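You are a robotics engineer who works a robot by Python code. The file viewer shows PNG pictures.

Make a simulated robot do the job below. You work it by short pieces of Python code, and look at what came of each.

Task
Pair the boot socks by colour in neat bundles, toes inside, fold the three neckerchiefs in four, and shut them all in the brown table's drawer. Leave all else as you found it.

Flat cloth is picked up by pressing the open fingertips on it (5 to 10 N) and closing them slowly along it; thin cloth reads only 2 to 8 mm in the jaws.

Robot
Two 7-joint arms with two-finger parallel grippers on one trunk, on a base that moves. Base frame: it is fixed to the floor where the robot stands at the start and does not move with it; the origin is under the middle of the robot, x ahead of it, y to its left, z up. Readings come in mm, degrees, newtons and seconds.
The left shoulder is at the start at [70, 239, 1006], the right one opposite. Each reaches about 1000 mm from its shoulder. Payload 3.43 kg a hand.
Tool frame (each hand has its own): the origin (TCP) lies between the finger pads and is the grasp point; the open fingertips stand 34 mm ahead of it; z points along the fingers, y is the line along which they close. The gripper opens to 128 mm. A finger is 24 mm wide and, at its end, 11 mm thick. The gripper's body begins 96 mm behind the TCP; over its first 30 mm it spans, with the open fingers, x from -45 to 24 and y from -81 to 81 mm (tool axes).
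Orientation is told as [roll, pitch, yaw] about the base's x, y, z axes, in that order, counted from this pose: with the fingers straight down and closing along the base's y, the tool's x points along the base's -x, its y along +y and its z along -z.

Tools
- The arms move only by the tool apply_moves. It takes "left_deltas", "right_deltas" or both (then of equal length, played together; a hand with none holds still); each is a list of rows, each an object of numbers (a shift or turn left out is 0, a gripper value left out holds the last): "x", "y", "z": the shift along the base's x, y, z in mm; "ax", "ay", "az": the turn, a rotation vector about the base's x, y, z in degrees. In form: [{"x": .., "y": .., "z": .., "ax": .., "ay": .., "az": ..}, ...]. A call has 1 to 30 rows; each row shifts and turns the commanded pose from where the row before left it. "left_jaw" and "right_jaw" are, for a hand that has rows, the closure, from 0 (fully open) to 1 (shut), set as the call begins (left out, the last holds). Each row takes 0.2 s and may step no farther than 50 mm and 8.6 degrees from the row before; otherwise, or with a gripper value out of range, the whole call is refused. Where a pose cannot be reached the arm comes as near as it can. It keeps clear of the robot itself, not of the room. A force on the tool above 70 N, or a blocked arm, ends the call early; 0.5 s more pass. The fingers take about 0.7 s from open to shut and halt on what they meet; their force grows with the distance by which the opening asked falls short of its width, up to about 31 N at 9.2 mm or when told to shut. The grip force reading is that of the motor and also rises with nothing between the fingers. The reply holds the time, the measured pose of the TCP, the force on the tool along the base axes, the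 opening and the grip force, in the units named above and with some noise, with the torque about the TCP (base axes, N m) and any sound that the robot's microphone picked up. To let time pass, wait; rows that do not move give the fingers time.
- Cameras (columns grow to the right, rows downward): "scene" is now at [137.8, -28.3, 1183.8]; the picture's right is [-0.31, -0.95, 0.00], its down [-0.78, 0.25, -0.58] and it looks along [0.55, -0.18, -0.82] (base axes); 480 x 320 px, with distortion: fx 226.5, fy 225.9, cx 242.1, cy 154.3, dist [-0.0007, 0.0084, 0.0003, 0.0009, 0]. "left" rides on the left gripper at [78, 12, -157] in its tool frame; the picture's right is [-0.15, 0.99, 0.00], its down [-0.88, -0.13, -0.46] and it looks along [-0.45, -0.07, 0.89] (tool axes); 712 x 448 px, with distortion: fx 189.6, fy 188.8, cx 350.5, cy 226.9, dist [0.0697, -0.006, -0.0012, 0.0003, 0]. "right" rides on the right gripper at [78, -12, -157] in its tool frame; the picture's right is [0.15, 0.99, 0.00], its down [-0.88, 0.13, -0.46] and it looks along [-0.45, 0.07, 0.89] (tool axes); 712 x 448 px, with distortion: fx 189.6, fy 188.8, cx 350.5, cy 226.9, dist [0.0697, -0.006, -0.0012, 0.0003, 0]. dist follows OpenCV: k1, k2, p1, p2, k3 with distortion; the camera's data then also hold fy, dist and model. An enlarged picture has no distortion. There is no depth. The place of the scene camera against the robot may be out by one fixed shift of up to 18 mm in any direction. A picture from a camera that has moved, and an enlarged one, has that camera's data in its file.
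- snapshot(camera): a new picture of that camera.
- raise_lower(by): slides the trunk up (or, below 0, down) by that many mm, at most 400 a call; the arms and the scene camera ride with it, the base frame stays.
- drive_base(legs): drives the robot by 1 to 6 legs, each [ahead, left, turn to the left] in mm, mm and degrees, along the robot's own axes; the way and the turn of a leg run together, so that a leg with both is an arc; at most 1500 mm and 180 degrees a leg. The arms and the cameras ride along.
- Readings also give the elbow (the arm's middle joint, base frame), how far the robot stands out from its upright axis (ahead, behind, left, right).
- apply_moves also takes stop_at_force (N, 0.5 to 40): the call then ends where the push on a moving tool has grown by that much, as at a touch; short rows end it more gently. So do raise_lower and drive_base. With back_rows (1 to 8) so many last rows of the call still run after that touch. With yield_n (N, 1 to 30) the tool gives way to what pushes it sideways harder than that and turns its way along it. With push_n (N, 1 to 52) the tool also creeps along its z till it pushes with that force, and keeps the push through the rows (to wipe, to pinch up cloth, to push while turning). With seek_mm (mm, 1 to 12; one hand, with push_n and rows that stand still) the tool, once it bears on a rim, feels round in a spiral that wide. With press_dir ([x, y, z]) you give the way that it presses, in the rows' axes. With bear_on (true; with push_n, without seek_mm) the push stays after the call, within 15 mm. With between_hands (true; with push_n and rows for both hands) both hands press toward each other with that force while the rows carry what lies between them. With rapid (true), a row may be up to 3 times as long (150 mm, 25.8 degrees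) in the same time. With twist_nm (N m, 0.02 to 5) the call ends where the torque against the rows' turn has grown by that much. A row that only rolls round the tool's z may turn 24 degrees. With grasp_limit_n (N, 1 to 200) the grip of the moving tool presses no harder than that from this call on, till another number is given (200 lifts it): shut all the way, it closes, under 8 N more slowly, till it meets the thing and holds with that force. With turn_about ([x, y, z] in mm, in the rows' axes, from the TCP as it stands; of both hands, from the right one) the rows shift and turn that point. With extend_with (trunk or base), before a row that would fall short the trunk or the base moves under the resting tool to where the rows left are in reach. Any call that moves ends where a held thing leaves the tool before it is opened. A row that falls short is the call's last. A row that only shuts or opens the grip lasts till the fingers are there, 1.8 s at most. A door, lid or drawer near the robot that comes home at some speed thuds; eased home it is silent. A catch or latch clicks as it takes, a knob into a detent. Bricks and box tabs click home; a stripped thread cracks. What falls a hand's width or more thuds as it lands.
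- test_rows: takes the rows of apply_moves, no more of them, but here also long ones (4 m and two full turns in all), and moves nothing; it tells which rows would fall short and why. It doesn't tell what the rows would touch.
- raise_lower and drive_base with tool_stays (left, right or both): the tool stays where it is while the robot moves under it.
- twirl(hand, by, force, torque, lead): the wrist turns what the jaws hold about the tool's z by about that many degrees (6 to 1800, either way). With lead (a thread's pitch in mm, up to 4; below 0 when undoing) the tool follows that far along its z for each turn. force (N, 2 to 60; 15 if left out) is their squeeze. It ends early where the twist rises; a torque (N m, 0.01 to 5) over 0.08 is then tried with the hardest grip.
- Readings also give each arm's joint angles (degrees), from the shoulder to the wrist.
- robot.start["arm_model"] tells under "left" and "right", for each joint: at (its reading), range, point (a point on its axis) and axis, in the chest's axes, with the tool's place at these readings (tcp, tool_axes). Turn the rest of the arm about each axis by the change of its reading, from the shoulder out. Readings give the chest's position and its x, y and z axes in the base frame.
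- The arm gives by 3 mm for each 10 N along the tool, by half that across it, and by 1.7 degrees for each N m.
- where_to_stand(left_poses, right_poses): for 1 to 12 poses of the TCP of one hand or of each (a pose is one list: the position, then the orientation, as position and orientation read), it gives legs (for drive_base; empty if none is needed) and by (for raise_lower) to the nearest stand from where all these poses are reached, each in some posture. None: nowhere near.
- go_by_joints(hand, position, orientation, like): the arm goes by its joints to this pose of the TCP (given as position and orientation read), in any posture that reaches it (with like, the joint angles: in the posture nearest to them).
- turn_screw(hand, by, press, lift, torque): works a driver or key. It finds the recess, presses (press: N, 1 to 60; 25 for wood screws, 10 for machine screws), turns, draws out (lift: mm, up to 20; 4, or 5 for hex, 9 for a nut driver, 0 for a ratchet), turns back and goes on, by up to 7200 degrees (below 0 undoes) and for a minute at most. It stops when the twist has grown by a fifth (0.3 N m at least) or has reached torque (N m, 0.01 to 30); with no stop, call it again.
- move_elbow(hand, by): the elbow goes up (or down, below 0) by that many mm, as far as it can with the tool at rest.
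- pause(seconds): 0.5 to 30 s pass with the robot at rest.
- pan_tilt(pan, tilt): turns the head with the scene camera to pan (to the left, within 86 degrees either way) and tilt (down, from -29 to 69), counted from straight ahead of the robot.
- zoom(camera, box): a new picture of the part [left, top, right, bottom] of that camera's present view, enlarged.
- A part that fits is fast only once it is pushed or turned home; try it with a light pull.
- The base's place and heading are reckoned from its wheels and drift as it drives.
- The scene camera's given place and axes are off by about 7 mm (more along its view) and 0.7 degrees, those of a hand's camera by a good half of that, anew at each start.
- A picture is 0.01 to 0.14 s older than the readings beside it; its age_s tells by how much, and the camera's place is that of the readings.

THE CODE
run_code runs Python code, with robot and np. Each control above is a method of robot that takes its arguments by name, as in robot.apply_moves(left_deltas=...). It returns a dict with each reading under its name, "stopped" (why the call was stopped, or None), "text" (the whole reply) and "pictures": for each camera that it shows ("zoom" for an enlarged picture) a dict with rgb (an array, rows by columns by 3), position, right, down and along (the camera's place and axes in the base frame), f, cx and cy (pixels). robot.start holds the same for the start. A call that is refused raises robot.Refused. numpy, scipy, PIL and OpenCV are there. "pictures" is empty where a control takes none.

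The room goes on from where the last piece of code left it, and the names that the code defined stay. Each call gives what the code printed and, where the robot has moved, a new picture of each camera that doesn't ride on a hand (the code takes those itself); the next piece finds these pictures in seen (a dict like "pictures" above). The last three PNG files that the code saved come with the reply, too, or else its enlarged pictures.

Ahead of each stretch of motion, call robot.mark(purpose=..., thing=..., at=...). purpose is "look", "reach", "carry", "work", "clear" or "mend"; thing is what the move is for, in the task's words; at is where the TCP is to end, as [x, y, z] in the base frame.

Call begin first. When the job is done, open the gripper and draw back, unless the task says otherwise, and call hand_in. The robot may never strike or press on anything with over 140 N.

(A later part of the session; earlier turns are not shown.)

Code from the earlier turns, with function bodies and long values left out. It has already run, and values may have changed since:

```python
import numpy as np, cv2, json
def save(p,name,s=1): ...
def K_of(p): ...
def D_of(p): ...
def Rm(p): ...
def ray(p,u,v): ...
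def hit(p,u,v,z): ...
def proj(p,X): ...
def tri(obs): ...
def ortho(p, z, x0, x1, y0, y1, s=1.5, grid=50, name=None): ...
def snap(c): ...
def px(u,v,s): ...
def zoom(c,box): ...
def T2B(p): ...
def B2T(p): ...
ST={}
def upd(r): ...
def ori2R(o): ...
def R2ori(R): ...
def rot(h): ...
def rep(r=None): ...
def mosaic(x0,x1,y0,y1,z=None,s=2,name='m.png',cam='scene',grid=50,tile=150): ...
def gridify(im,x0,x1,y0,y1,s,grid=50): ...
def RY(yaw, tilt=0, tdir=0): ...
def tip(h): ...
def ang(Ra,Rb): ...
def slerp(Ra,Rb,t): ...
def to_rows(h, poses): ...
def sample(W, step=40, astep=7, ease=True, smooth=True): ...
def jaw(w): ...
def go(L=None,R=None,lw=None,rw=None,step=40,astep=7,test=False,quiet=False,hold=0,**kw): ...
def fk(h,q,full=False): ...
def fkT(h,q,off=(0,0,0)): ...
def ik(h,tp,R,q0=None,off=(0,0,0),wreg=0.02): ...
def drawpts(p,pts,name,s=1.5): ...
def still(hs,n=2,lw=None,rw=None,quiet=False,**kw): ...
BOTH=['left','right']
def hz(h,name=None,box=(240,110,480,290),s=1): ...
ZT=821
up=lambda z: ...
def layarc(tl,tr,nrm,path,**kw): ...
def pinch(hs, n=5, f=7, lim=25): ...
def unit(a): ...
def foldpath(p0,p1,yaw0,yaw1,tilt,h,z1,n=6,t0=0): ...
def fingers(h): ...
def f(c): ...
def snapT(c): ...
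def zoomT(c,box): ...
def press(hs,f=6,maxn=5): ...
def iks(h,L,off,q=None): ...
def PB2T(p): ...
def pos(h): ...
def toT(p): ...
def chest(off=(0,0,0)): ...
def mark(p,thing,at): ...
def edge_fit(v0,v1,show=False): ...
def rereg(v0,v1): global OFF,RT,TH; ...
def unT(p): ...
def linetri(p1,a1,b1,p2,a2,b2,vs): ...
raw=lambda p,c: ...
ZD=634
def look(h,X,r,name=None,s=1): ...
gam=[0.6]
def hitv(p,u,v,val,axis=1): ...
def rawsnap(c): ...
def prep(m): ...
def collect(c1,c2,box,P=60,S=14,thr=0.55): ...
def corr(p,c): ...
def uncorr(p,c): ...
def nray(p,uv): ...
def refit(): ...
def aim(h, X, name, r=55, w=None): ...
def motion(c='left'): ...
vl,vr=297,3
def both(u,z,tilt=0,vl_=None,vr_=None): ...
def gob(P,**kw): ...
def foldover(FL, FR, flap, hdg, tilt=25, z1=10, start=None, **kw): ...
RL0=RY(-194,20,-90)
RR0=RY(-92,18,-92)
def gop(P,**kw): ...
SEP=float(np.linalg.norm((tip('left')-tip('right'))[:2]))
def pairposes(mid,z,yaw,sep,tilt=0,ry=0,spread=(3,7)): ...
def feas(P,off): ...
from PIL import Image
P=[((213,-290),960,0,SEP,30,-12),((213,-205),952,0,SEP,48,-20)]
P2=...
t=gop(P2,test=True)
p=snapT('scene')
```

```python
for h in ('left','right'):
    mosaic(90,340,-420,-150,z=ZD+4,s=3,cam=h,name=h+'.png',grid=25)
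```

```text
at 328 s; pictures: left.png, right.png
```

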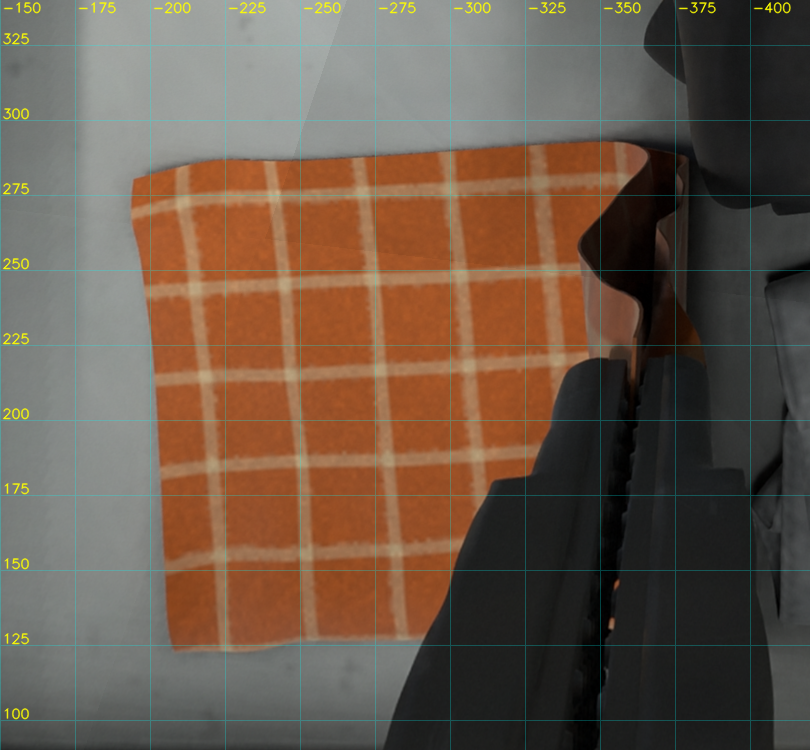

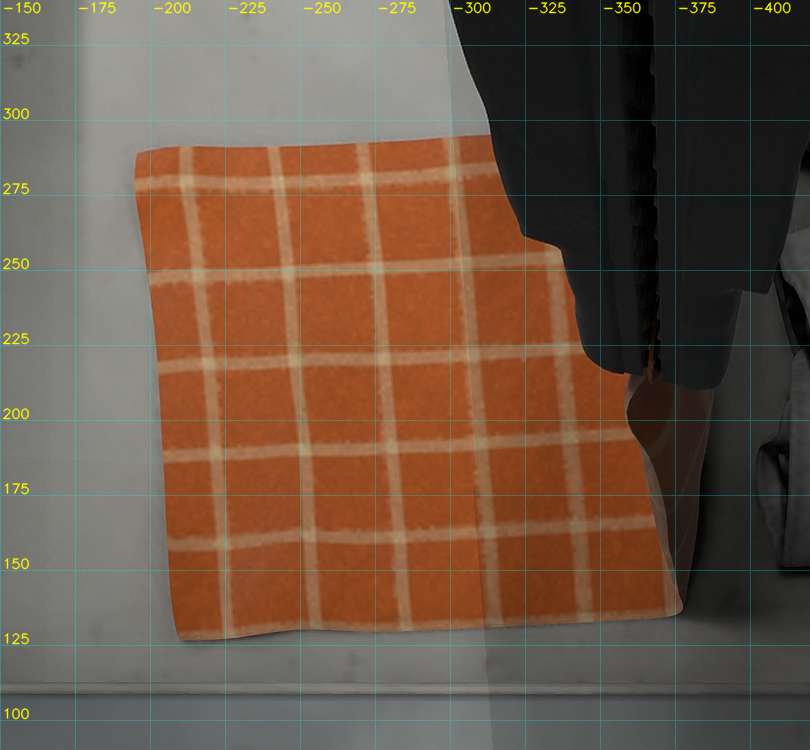

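```python
P=[((210,-355),775,1,SEP,0,-8),((208,-300),745,2.5,SEP,-6,-4),((207,-255),700,3.5,SEP,-10,-2),((206,-225),ZD+14,3.5,SEP,-10,0)]
pp=pairposes(*P[-1]); print(pp)
t=gop(P,test=True)
print(feas(P,ST.get('off',None)) if False else '')
print({k:v for k,v in ST.items() if k not in('pictures',)}.keys())
```

```text
((array([ 266.69078625, -221.28799249,  648.        ]), array([[ 0.9973217 ,  0.06012108, -0.0416519 ],
       [ 0.05189378, -0.98297089, -0.17628179],
       [-0.05154086,  0.17364818, -0.98345811]])), (array([ 145.30921375, -228.71200751,  648.        ]), array([[-0.98940292, -0.06012108,  0.13216398],
       [-0.08171641,  0.98297089, -0.16459241],
       [-0.12001787, -0.17364818, -0.97746715]])))
7 rows: every row is in reach

dict_keys(['stopped', 'time_s', 'left_position', 'left_orientation', 'left_force', 'left_moment', 'left_width', 'left_finger_force', 'left_joint angles', 'left_elbow', 'right_position', 'right_orientation', 'right_force', 'right_moment', 'right_width', 'right_finger_force', 'right_joint angles', 'right_elbow', 'trunk travel left (down, up)', 'robot x, y, heading', 'stands out', 'chest position', 'chest axes', 'head pan, tilt', "left joints allow a turn about the tool's z of", "right joints allow a turn about the tool's z of", 'left_mean force', 'right_mean force', 'taken', 'left hand out of reach, approached as far as the arm can'])
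at 328 s; pictures: scene
```

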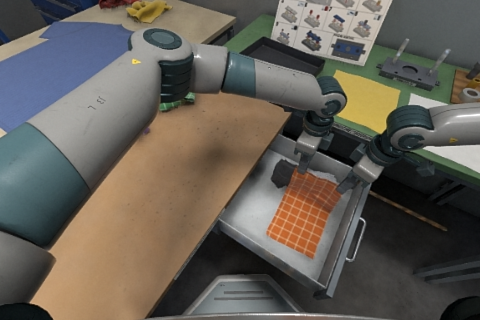

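```python
mark('work','orange neckerchief',(206,-220,682))
r=gop(P,step=22)
p=snapT('scene'); Image.fromarray(p['rgb']).resize((1200,800),Image.LANCZOS).save('s.png')
for h in ('left','right'):
    look(h,np.array([206,-260,640.]),140,h+'.png',1)
```

```text
> left joints allow a turn about the tool's z of: [210.0, -240.0]
  > right joints allow a turn about the tool's z of: [330.0, -40.0]
left [ 268.1 -215.   682.7] [   9.8   -2.8 -177.1] F [-0.2 -0.5  4.1] w 2.2 g 31.3 q [71, -2, -125, 111, 47, -66, 10] elb [ 579. -150. 1060.]
right [ 140.8 -222.7  682.6] [-10.2  -7.1   4.8] F [-0.7  0.6  6.7] w 1.8 g 25.0 q [53, 46, -121, 139, -164, 81, -131] elb [-112. -418. 1009.]
t 330.7 chest [ 157.  130. 1215.] base [115.5, 173.9, -40.7]
at 331 s; pictures: scene, s.png, left.png, right.png
```

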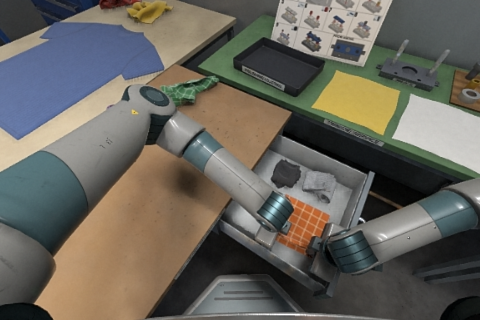

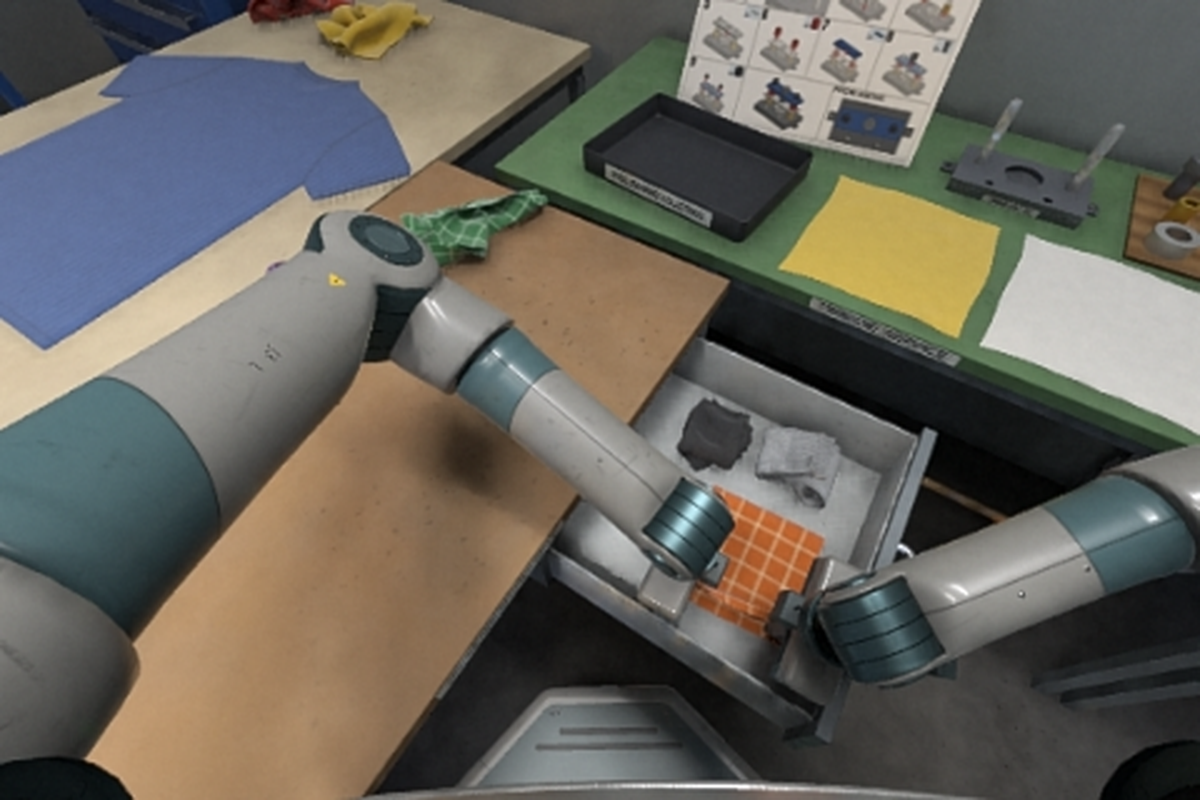

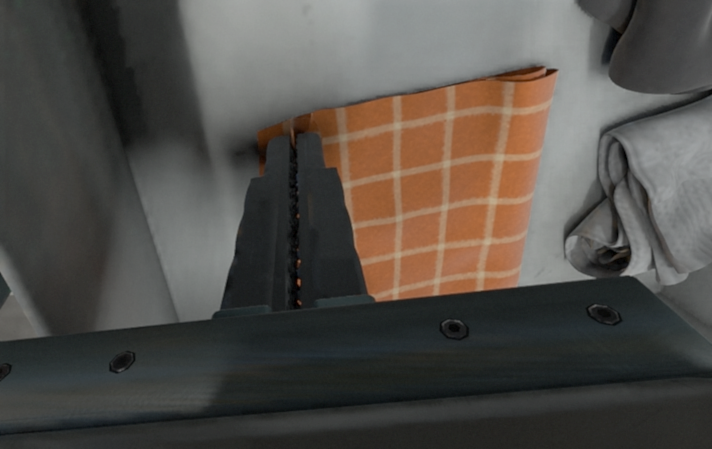

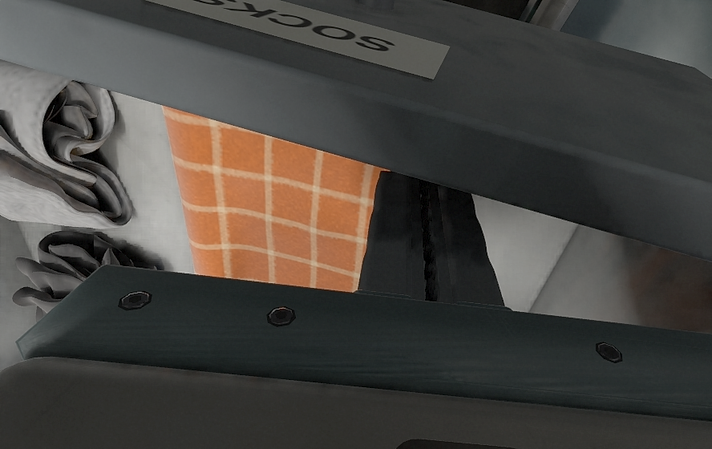

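```python
for h in ('left','right'): print(h,ST[h+'_force'],ST[h+'_moment'],tip(h).round(1))
mosaic(90,340,-420,-150,z=ZD+8,s=3,cam='left',name='left.png',grid=25)
hz('left','l2.png',box=(290,170,410,260))
```

```text
left [-0.1, -0.5, 4.1] [0.2, 0.0, 0.0] [ 266.8 -220.9  649.2]
right [-0.8, 0.4, 6.7] [-0.03, -0.24, 0.01] [ 145.5 -228.4  649.4]
at 331 s; pictures: left.png, l2.png
```

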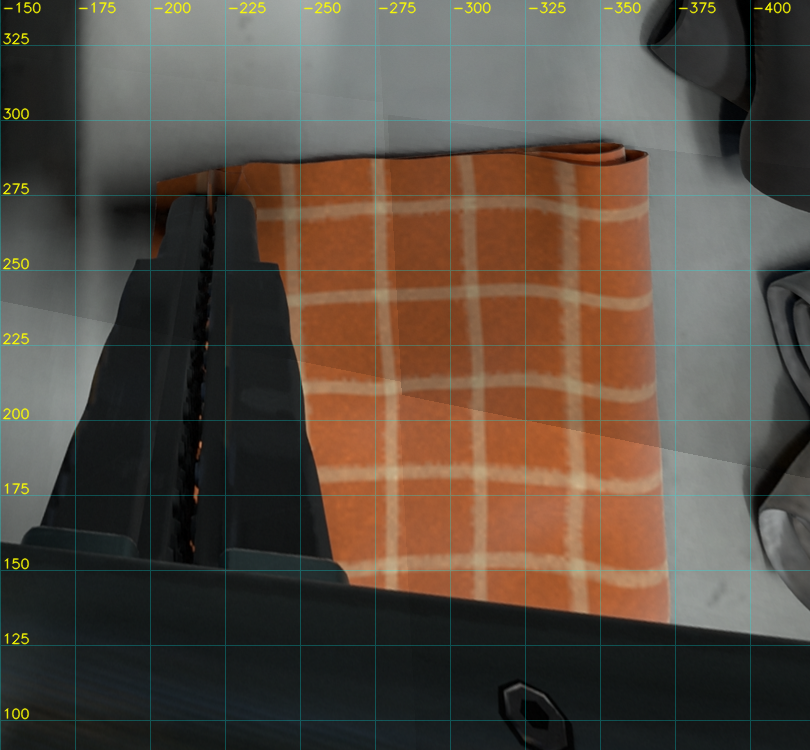

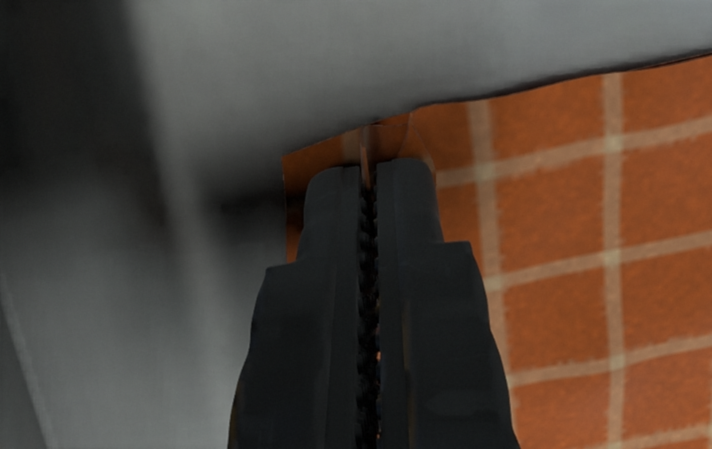

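```python
mark('clear','orange neckerchief',(206,-200,800))
still(BOTH,2,lw=14,rw=14,quiet=True)
Pc=[((205.3,-213),ZD+23,3.5,SEP,-10,0),((204.5,-203),ZD+50,3.5,SEP,-8,0),((205,-240),800,3.5,SEP+10,0,-6)]
t=gop(Pc,test=True)
r=gop(Pc,step=25)
p=snapT('scene'); Image.fromarray(p['rgb']).resize((1200,800),Image.LANCZOS).save('s.png')
for h in ('left','right'):
    look(h,np.array([206,-285,640.]),140,h+'.png',1)
```

```text
6 rows: right hand would fall short: row 2, 3, 4, 5, 6 (row 2: joint 4 at its end (1 is at the shoulder); short by 7.0 mm and 0.0 degrees; the last pose is in reach with the trunk moved by 100.0 mm; with extend_with the robot looks for a place from which the rows are in reach)
  > right hand out of reach, approached as far as the arm can: row 3 (row 3: joint 4 at its end (1 is at the shoulder); short by 16.0 mm and 1.0 degrees)
  > left joints allow a turn about the tool's z of: [210.0, -220.0]
  > right joints allow a turn about the tool's z of: [350.0, -60.0]
left [ 267.7 -200.5  732.3] [   7.1   -3.2 -177. ] F [-0.2 -1.2  0.5] w 14.0 g 0.1 q [75, -1, -121, 117, 53, -69, 10] elb [ 588. -157. 1092.]
right [ 139.3 -206.3  714.1] [-8.1 -6.7  4.5] F [-1.1  0.3  0.3] w 14.0 g 0.1 q [51, 46, -116, 144, -160, 86, -133] elb [-120. -413. 1006.]
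t 333.6 chest [ 157.  129. 1216.] base [115.5, 173.8, -40.7]
at 334 s; pictures: scene, s.png, left.png, right.png
```

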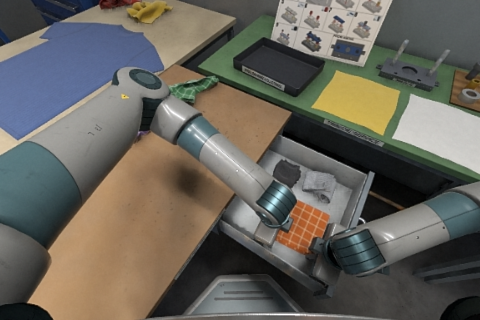

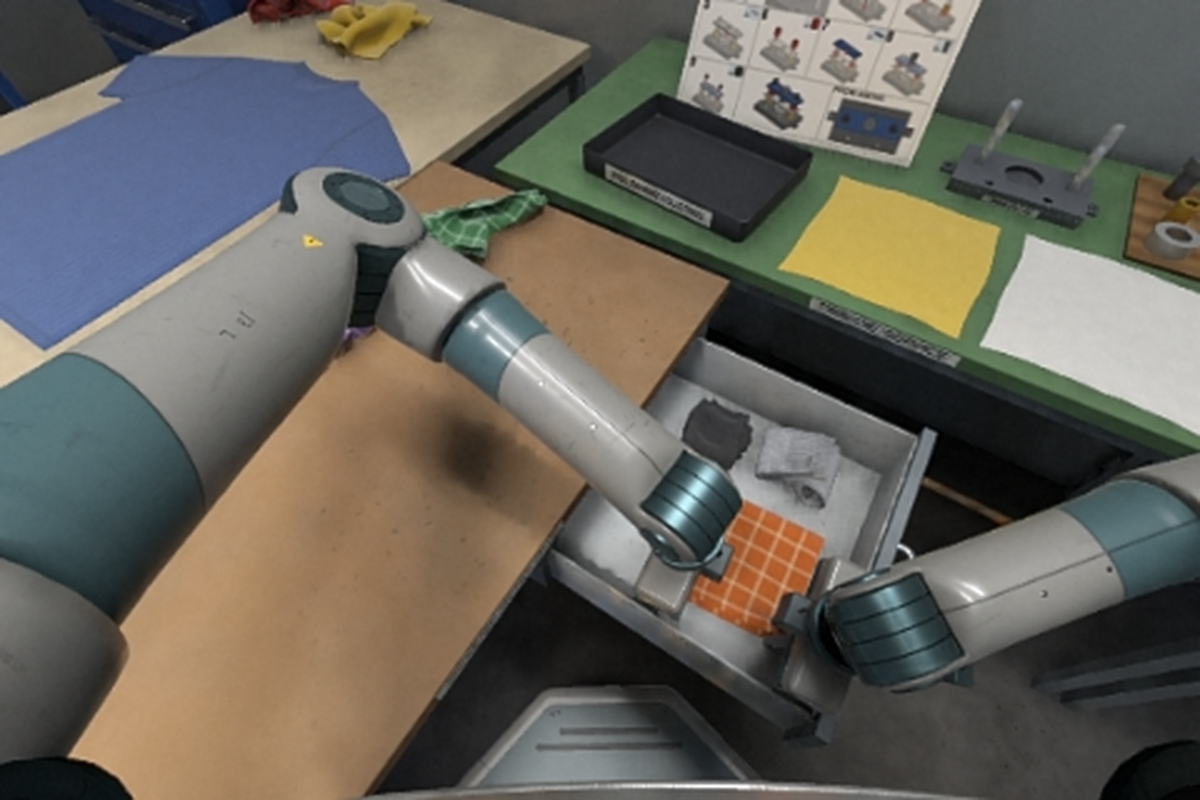

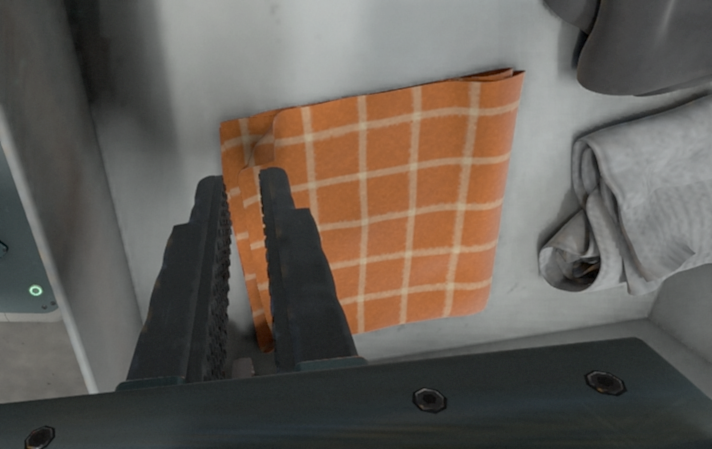

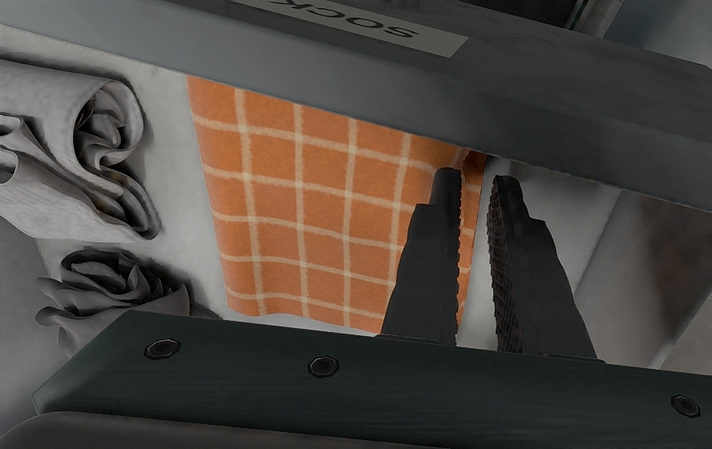

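```python
look('left',np.array([250,-220,642.]),60,'left.png',1)
look('right',np.array([160,-220,642.]),60,'right.png',1)
look('scene',np.array([180,-250,642.]),120,'s.png',1)
```

```text
at 334 s; pictures: left.png, right.png, s.png
```

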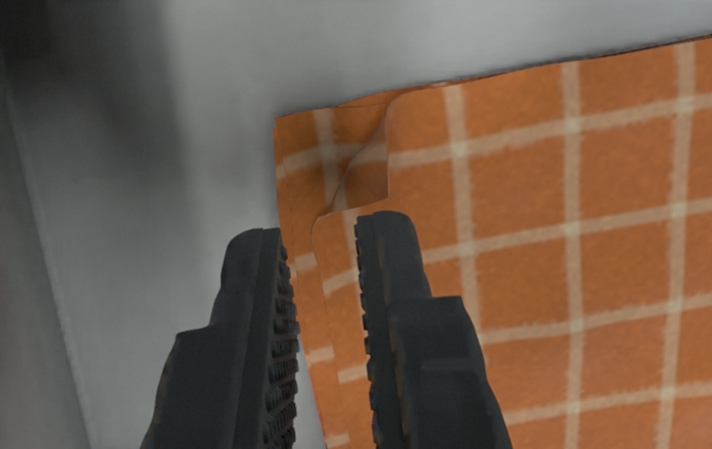

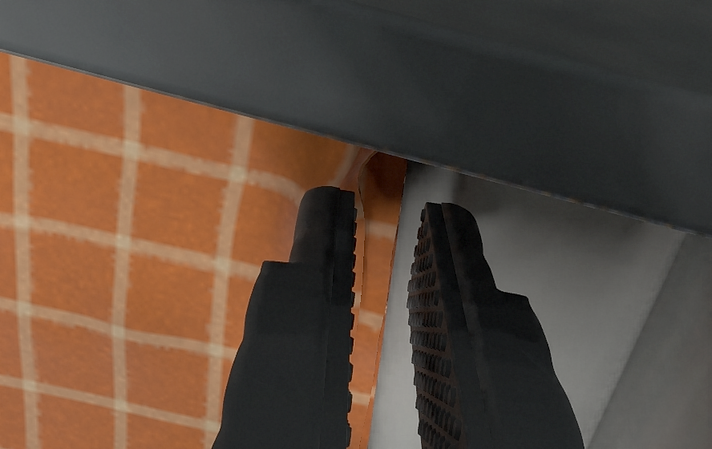

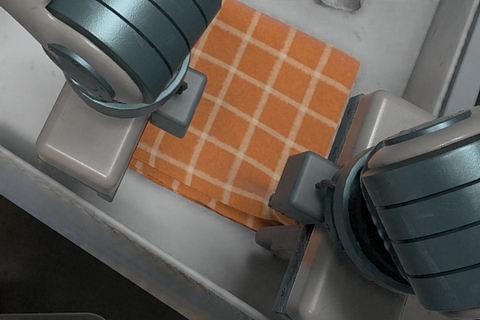

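```python
for h in ('left','right'): print(h,ST[h+'_force'],ST[h+'_moment'],tip(h).round(1))
mosaic(110,310,-300,-170,z=ZD+9,s=4,cam='left',name='left.png',grid=10)
mosaic(110,310,-300,-170,z=ZD+9,s=4,cam='right',name='right.png',grid=10)
mosaic(110,310,-300,-170,z=ZD+9,s=4,cam='scene',name='s.png',grid=10)
```

```text
left [0.1, -1.2, 0.5] [0.24, 0.03, 0.0] [ 266.  -204.8  698.6]
right [-1.1, 0.0, 0.3] [-0.01, -0.22, -0.01] [ 143.6 -210.8  680.7]
at 334 s; pictures: left.png, right.png, s.png
```

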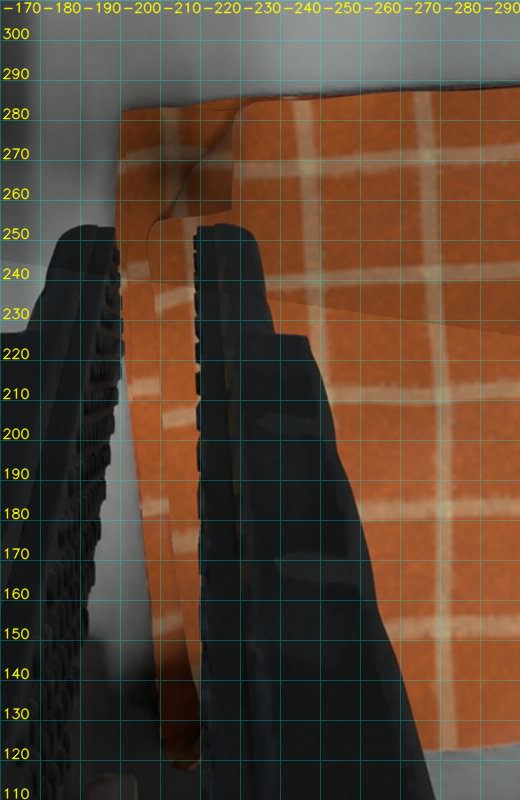

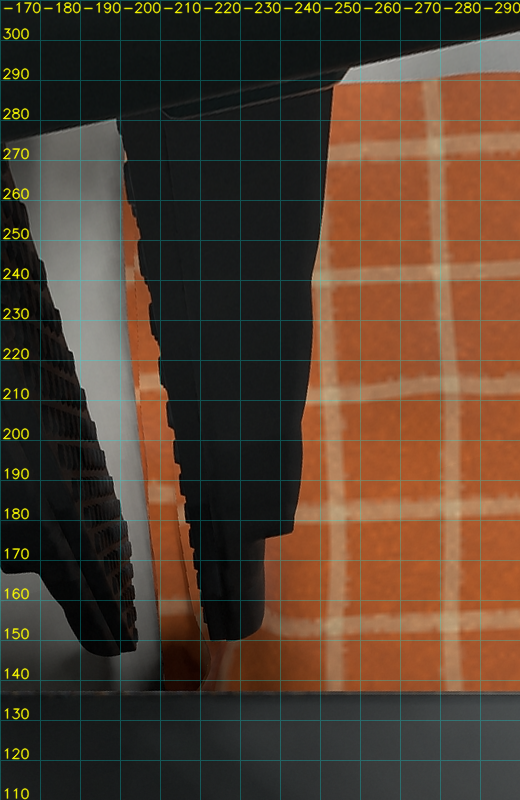

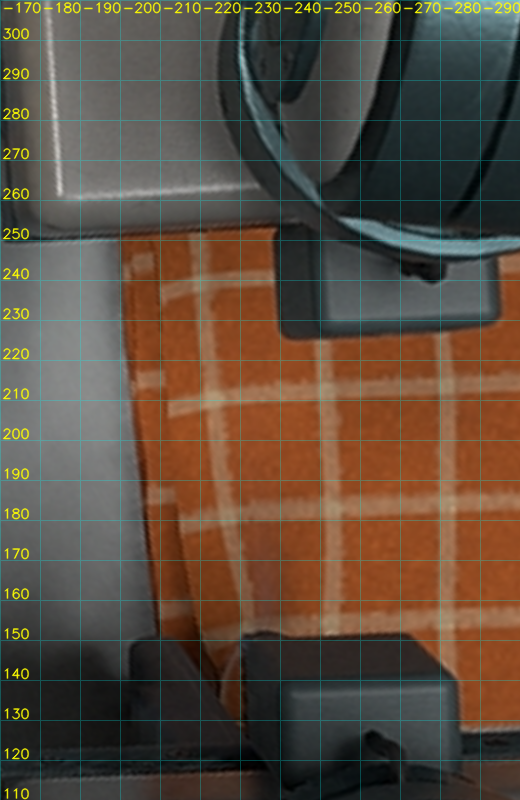

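```python
Ps=[((204.5,-245),680,3,119,-3,0),((204.5,-260),662,3,119,-2,0),((204.5,-256),647.5,3,120,-2,0),((205.5,-208),646.5,3,133,0,0)]
t=gop(Ps,test=True)
if 'every row' in str(t):
    mark('mend','orange neckerchief',(205,-208,680))
    r=gop(Ps,step=14,hold=1)
    for h in ('left','right'):
        look(h,np.array([206,-240,640.]),110,h+'.png',1)
```

```text
5 rows: every row is in reach
  > left joints allow a turn about the tool's z of: [190.0, -240.0]
  > right joints allow a turn about the tool's z of: [360.0, -60.0]
left [ 273.  -204.5  680.9] [   0.    -2.8 -176.6] F [-0.2 -1.2  1.1] w 14.0 g 0.0 q [72, -2, -123, 107, 61, -64, 1] elb [ 580. -153. 1068.]
right [ 134.8 -211.9  680.1] [-0.2 -7.   2.9] F [-0.6 -0.2  0.8] w 14.0 g 0.1 q [51, 50, -115, 137, -154, 72, -138] elb [-143. -413. 1020.]
t 336.4 chest [ 156.  129. 1216.] base [115.5, 173.8, -40.7]
at 336 s; pictures: scene, left.png, right.png
```

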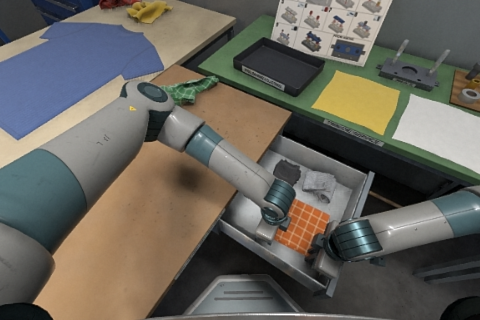

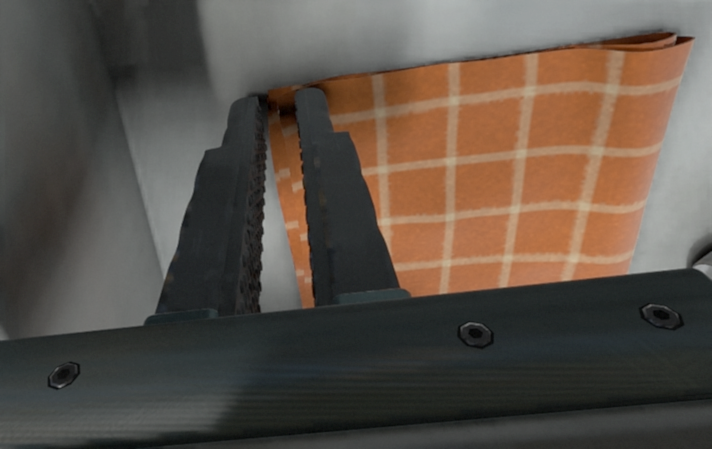

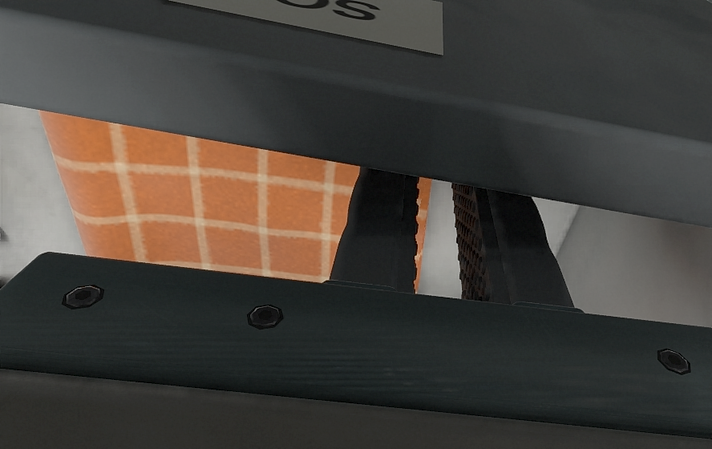

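```python
r=still(BOTH,4,push_n=4)
for h in BOTH: print(h,tip(h).round(1))
mark('clear','orange neckerchief',(205,-208,850))
r=robot.raise_lower(by=170); rep(r)
for h in ('left','right'):
    look(h,np.array([206,-285,640.]),130,h+'.png',1)
look('scene',np.array([206,-285,640.]),160,'s.png',1)
```

```text
> left joints allow a turn about the tool's z of: [190.0, -240.0]
  > right joints allow a turn about the tool's z of: [360.0, -60.0]
left [ 273.  -205.1  679.1] [-1.000e-01 -2.800e+00 -1.766e+02] F [ 0.6 -0.8  0.9] w 14.0 g 0.0 q [72, -2, -123, 107, 61, -64, 0] elb [ 579. -152. 1067.]
right [ 135.7 -211.5  678.1] [-0.2 -7.   2.9] F [-1.3  0.1  0.9] w 14.0 g 0.1 q [51, 50, -115, 137, -154, 72, -138] elb [-142. -413. 1018.]
t 337.5 chest [ 156.  129. 1216.] base [115.5, 173.8, -40.7]
left [ 271.4 -205.1  645.1]
right [ 139.8 -211.4  644.4]
left [ 272.7 -204.6  847.6] [-1.000e-01 -2.800e+00 -1.766e+02] F [ 0.  -0.6  1.1] w 14.0 g 0.1 q [72, -2, -123, 107, 61, -64, 0] elb [ 580. -151. 1235.]
right [ 135.5 -211.8  846.6] [-0.2 -7.1  2.9] F [-1.5 -0.   0. ] w 14.0 g 0.0 q [51, 50, -115, 136, -154, 71, -138] elb [-142. -412. 1188.]
t 340.0 chest [ 156.  129. 1386.] base [115.5, 173.8, -40.7]
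at 340 s; pictures: scene, left.png, right.png, s.png
```

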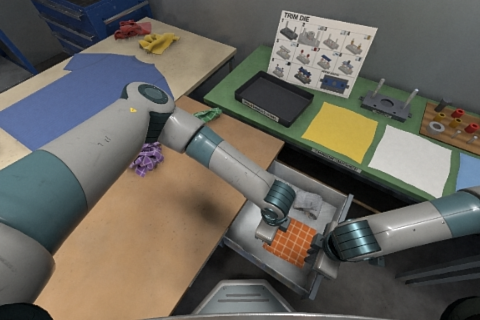

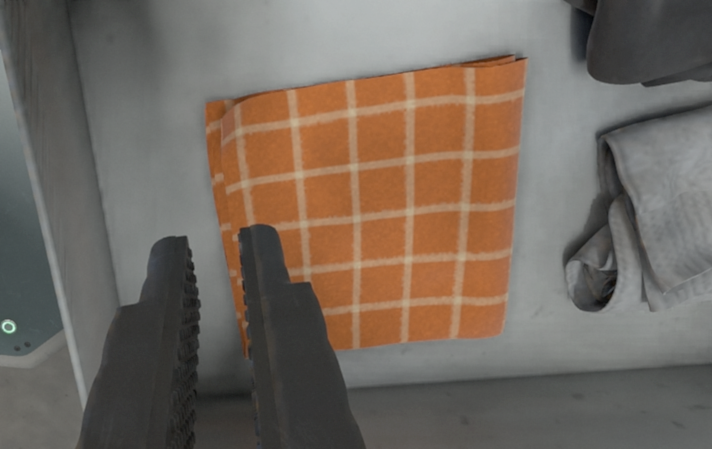

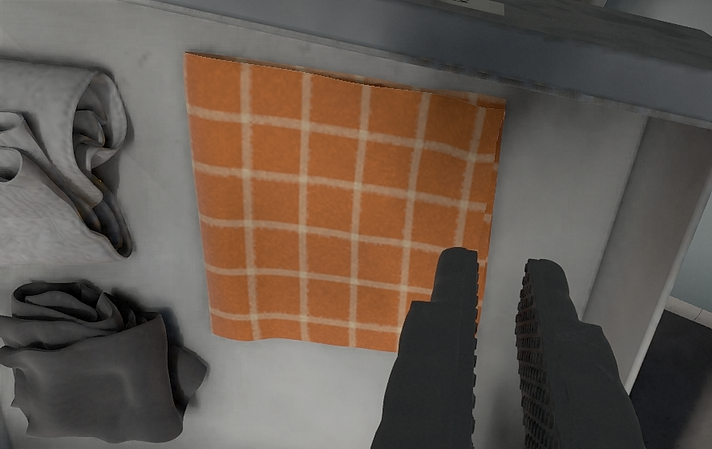

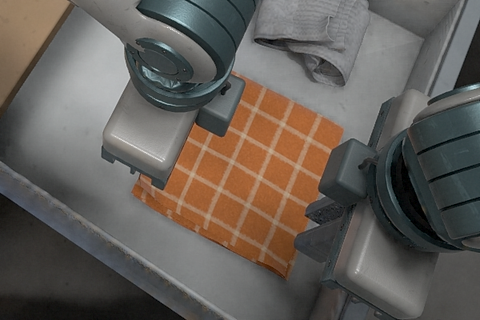

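```python
Lp=[((285,-230,900),RY(-177,8,60)),((420,-200,960),RY(-170,5,30)),((700,-110,985),RY(-160,0,0))]
Rp=[((130,-290,880),RY(-10,10,90)),((110,-360,950),RY(-40,12,60)),((90,-380,1000),RY(-80,15,0))]
t=go(L=Lp,R=Rp,test=True)
print(tip('left'),tip('right'))
```

```text
16 rows: every row is in reach
[ 271.07888012 -204.59674615  813.64064305] [ 139.72769686 -211.68037965  812.86091966]
at 340 s; pictures: scene
```

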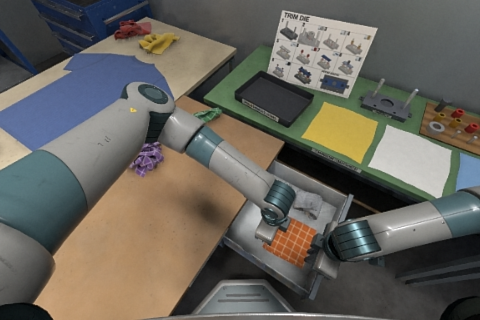

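```python
Rp=[((130,-290,880),RY(-15,10,90)),((110,-360,950),RY(-70,22,60)),((80,-417,1020),RY(-140,40,38))]
t=go(L=Lp,R=Rp,test=True)
if 'every row' in str(t):
    mark('reach','purple neckerchief',(700,-110,1019))
    r=go(L=Lp,R=Rp,lw=26,rw=30)
    mosaic(720,980,-370,-100,z=ZT+12,s=3,cam='left',name='left.png',grid=25)
    mosaic(720,980,-370,-100,z=ZT+12,s=3,cam='scene',name='s.png',grid=25)
```

```text
23 rows: every row is in reach
  > left joints allow a turn about the tool's z of: [130.0, -210.0]
  > right joints allow a turn about the tool's z of: [260.0, -80.0]
left [ 700.4 -110.3 1020.2] [ 1.000e-01  0.000e+00 -1.602e+02] F [ 0.2 -1.4  1.1] w 25.9 g 0.0 q [97, 57, -122, 120, 80, -66, -39] elb [ 823.  178. 1401.]
right [  62.7 -431.4 1046.6] [   1.5   40.3 -139.8] F [-2.6  1.9 -1.9] w 29.9 g 0.1 q [70, 84, -94, 112, -57, 58, -88] elb [-324. -345. 1358.]
t 345.4 chest [ 157.  129. 1385.] base [115.5, 173.8, -40.7]
at 345 s; pictures: scene, left.png, s.png
```

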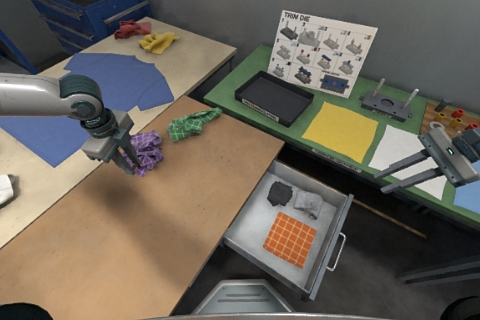

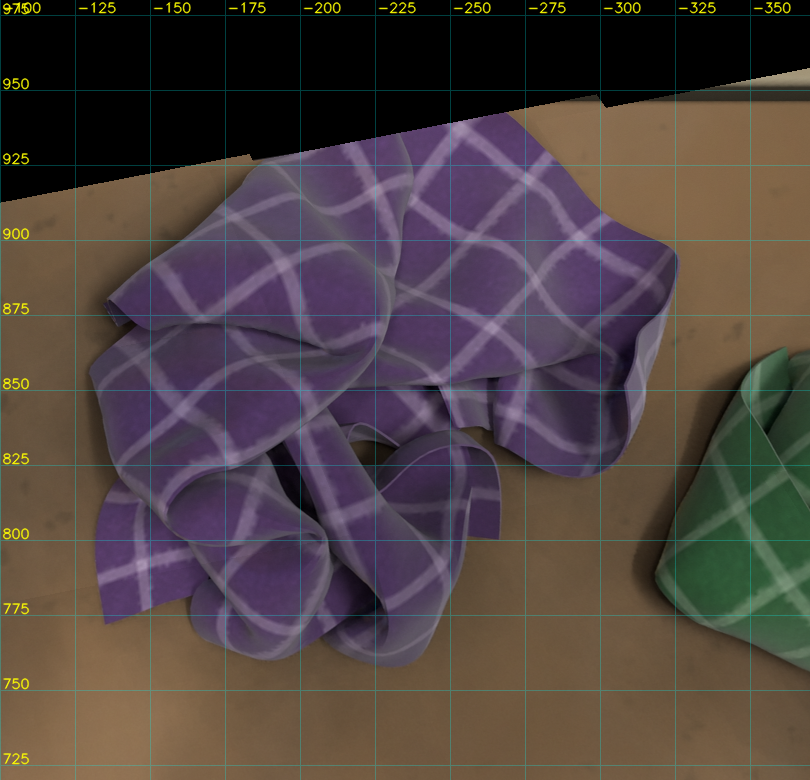

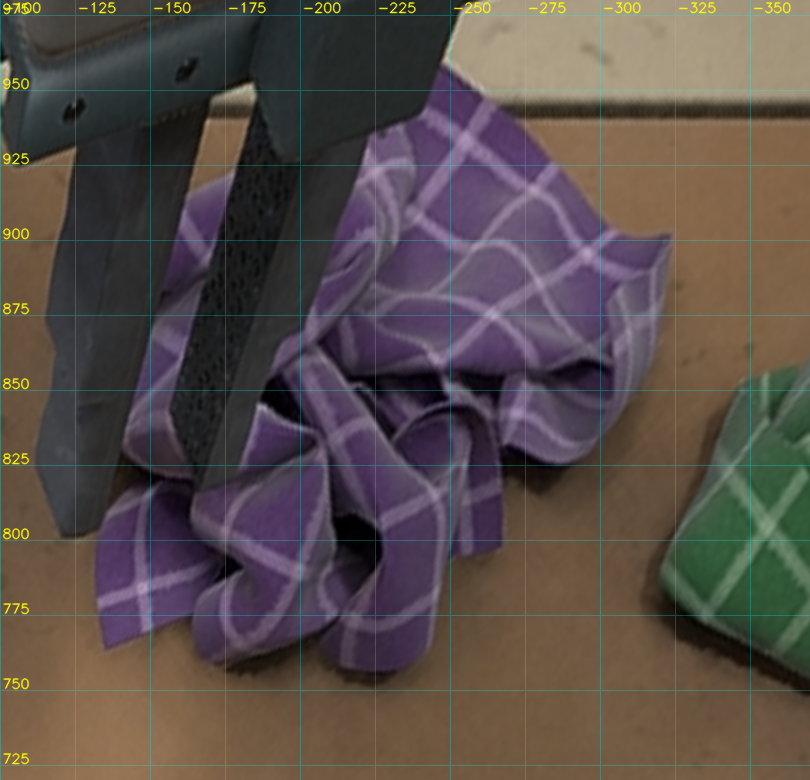

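```python
g0=gam[0]; print(g0)
gam[0]=0.6
mosaic(745,885,-285,-120,z=ZT+12,s=7,cam='left',name='left.png',grid=1000,tile=70)
look('right',np.array([840,-220,835.]),110,'right.png',1.5)
look('scene',np.array([820,-220,835.]),100,'s.png',2)
gam[0]=g0
```

```text
0.75
at 345 s; pictures: left.png, right.png, s.png
```

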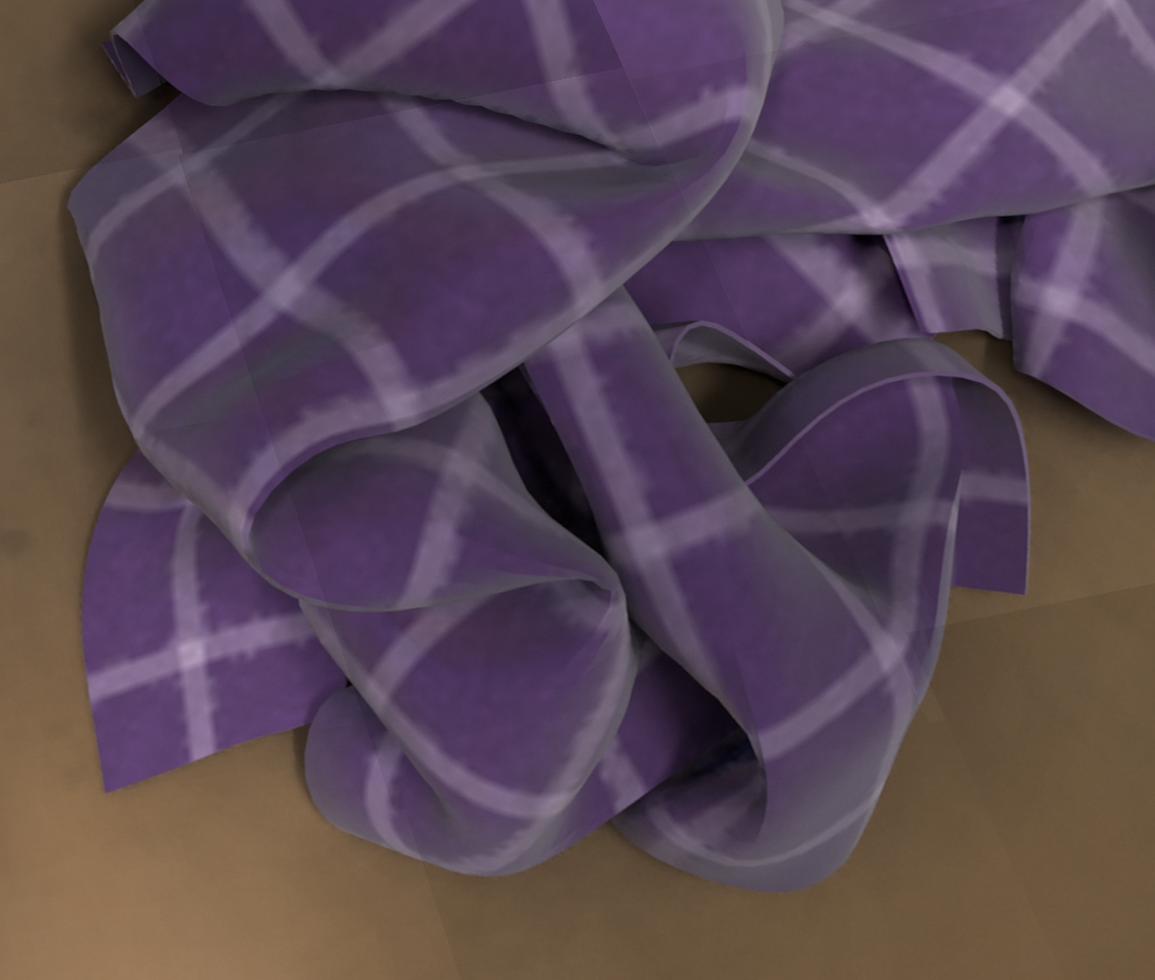

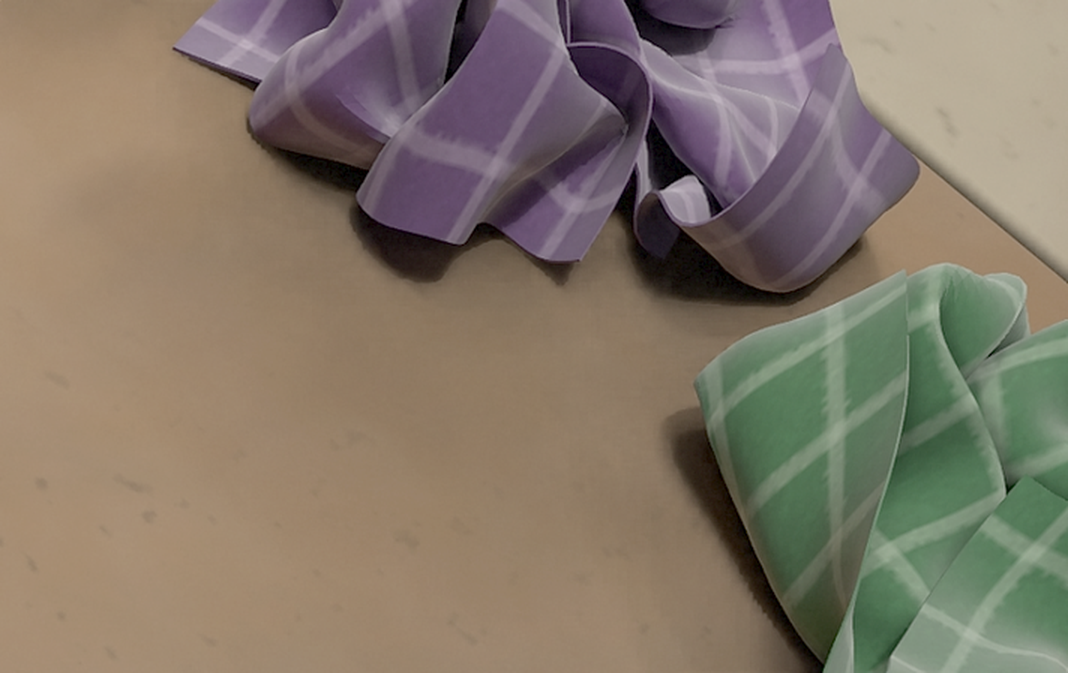

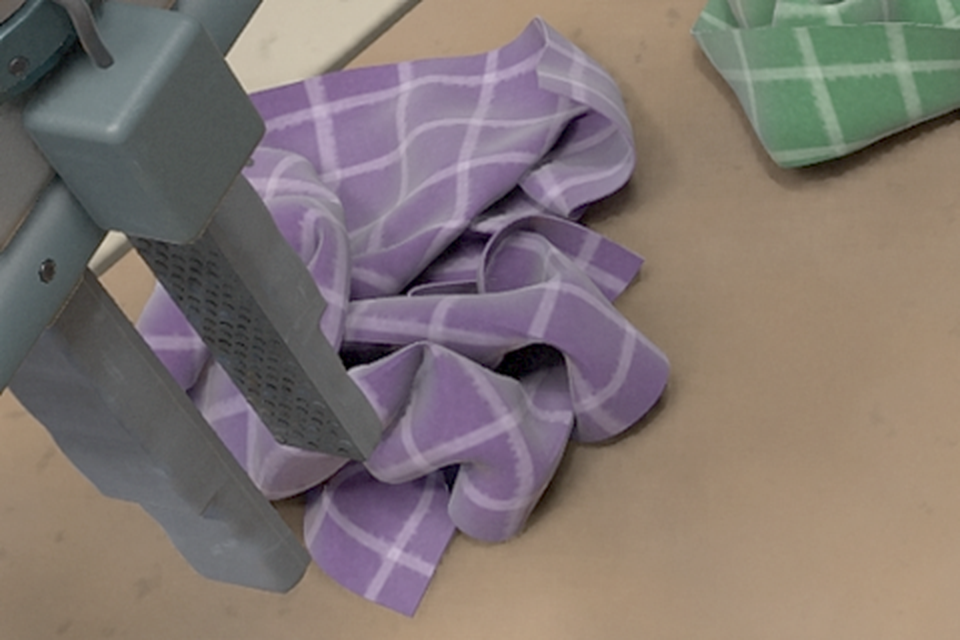

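```python
C=np.array([771.5,-137,ZT]); hd=-33
G=C+np.append(unit(hd)[:2],0)*10.5
Rg=RY(hd-90,2,hd)
Lp=[((760,-130,900),RY(-135,2,hd)),(G+up(22),Rg)]
t=go(L=Lp,test=True)
if 'every row' in str(t):
    mark('reach','purple neckerchief',G+up(36))
    r=go(L=Lp,lw=26)
    aim('left',G+up(1),'left.png')
```

```text
7 rows: every row is in reach
  > left joints allow a turn about the tool's z of: [160.0, -190.0]
left [ 779.8 -142.   877.2] [ 1.800e+00 -1.000e-01 -1.231e+02] F [-0.2 -0.9  1.5] w 25.9 g 0.1 q [81, 50, -121, 95, 77, -53, -15] elb [ 814.  135. 1321.]
right [  63.1 -430.7 1047.1] [   1.5   40.2 -139.6] F [-2.1  2.2 -0.5] w 29.9 g 0.0 q [70, 85, -94, 112, -58, 58, -88] elb [-324. -343. 1357.]
t 347.3 chest [ 158.  129. 1383.] base [115.5, 173.8, -40.7]
at 347 s; pictures: scene, left.png
```

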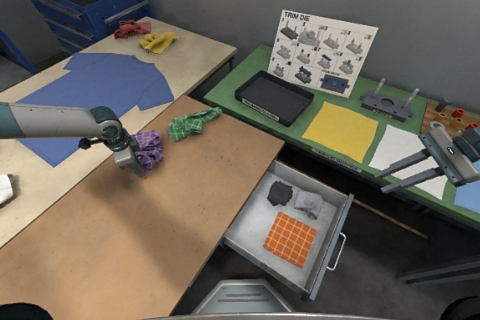

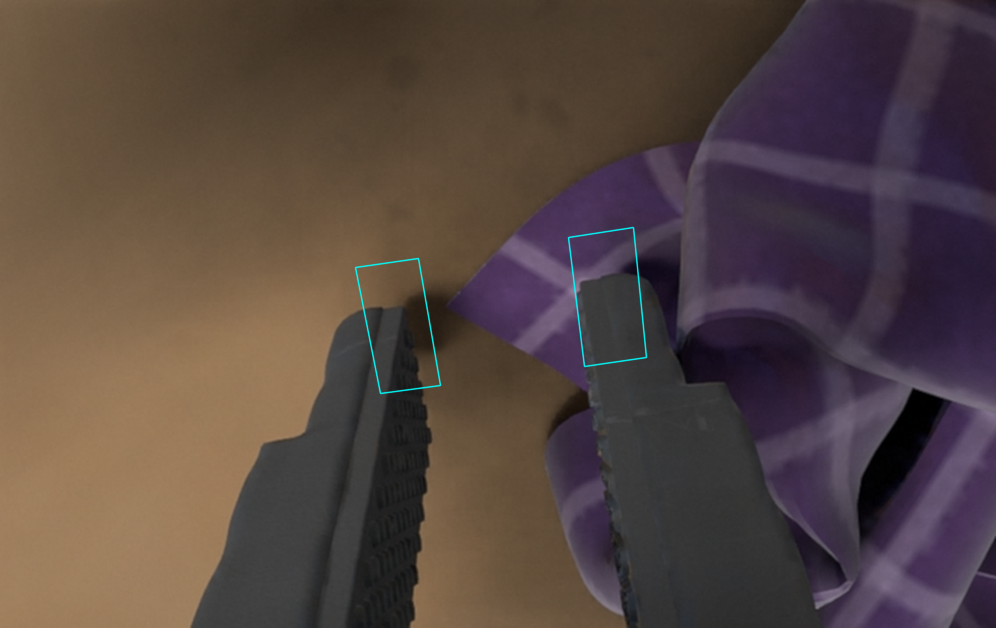

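```python
G2=G+np.append(unit(-123)[:2],0)*2
r=go(L=[(G2+up(4),Rg)],push_n=6,hold=2,quiet=True)
press(['left'])
r=still(['left'],5,lw=0,push_n=6,grasp_limit_n=25)
print(tip('left'))
hz('left','left.png')
```

```text
touch [([779.5, -144.6, 820.9], 4.4)]
  > left joints allow a turn about the tool's z of: [160.0, -190.0]
left [ 778.2 -144.3  855.2] [   2.2    0.  -122.9] F [ 0.4 -0.7  6.2] w 1.4 g 22.9 q [78, 49, -120, 93, 75, -51, -14] elb [ 810.  127. 1306.]
right [  62.7 -430.9 1046.9] [   1.5   40.3 -139.7] F [-2.5  1.9 -0.6] w 29.9 g 0.1 q [70, 85, -94, 112, -57, 58, -88] elb [-325. -344. 1357.]
t 354.6 chest [ 157.  129. 1383.] base [115.5, 173.8, -40.7]
[ 779.3288231  -145.02295072  821.22506084]
at 355 s; pictures: scene, left.png
```

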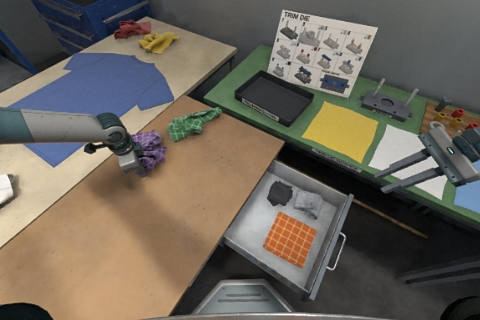

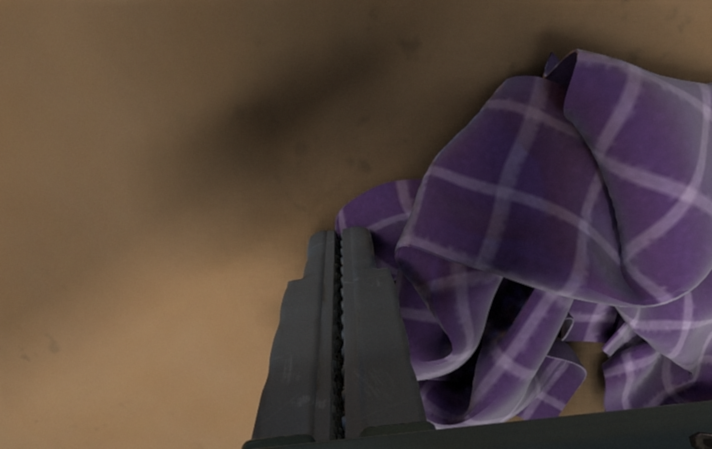

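```python
Lp=[((765,-140,860),RY(-123,0,0)),((720,-150,980),RY(-128,0,0)),((620,-195,1160),RY(-138,8,-55)),((510,-240,1290),RY(-145,15,-55))]
t=go(L=Lp,test=True)
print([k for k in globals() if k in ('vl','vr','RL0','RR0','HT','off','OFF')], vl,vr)
print(RL0.round(2),RR0.round(2))
```

```text
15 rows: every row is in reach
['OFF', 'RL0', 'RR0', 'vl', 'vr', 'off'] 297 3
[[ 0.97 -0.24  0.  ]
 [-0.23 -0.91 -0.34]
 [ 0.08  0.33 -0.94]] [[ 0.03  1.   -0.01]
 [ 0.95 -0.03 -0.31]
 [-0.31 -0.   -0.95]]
at 355 s; pictures: scene
```

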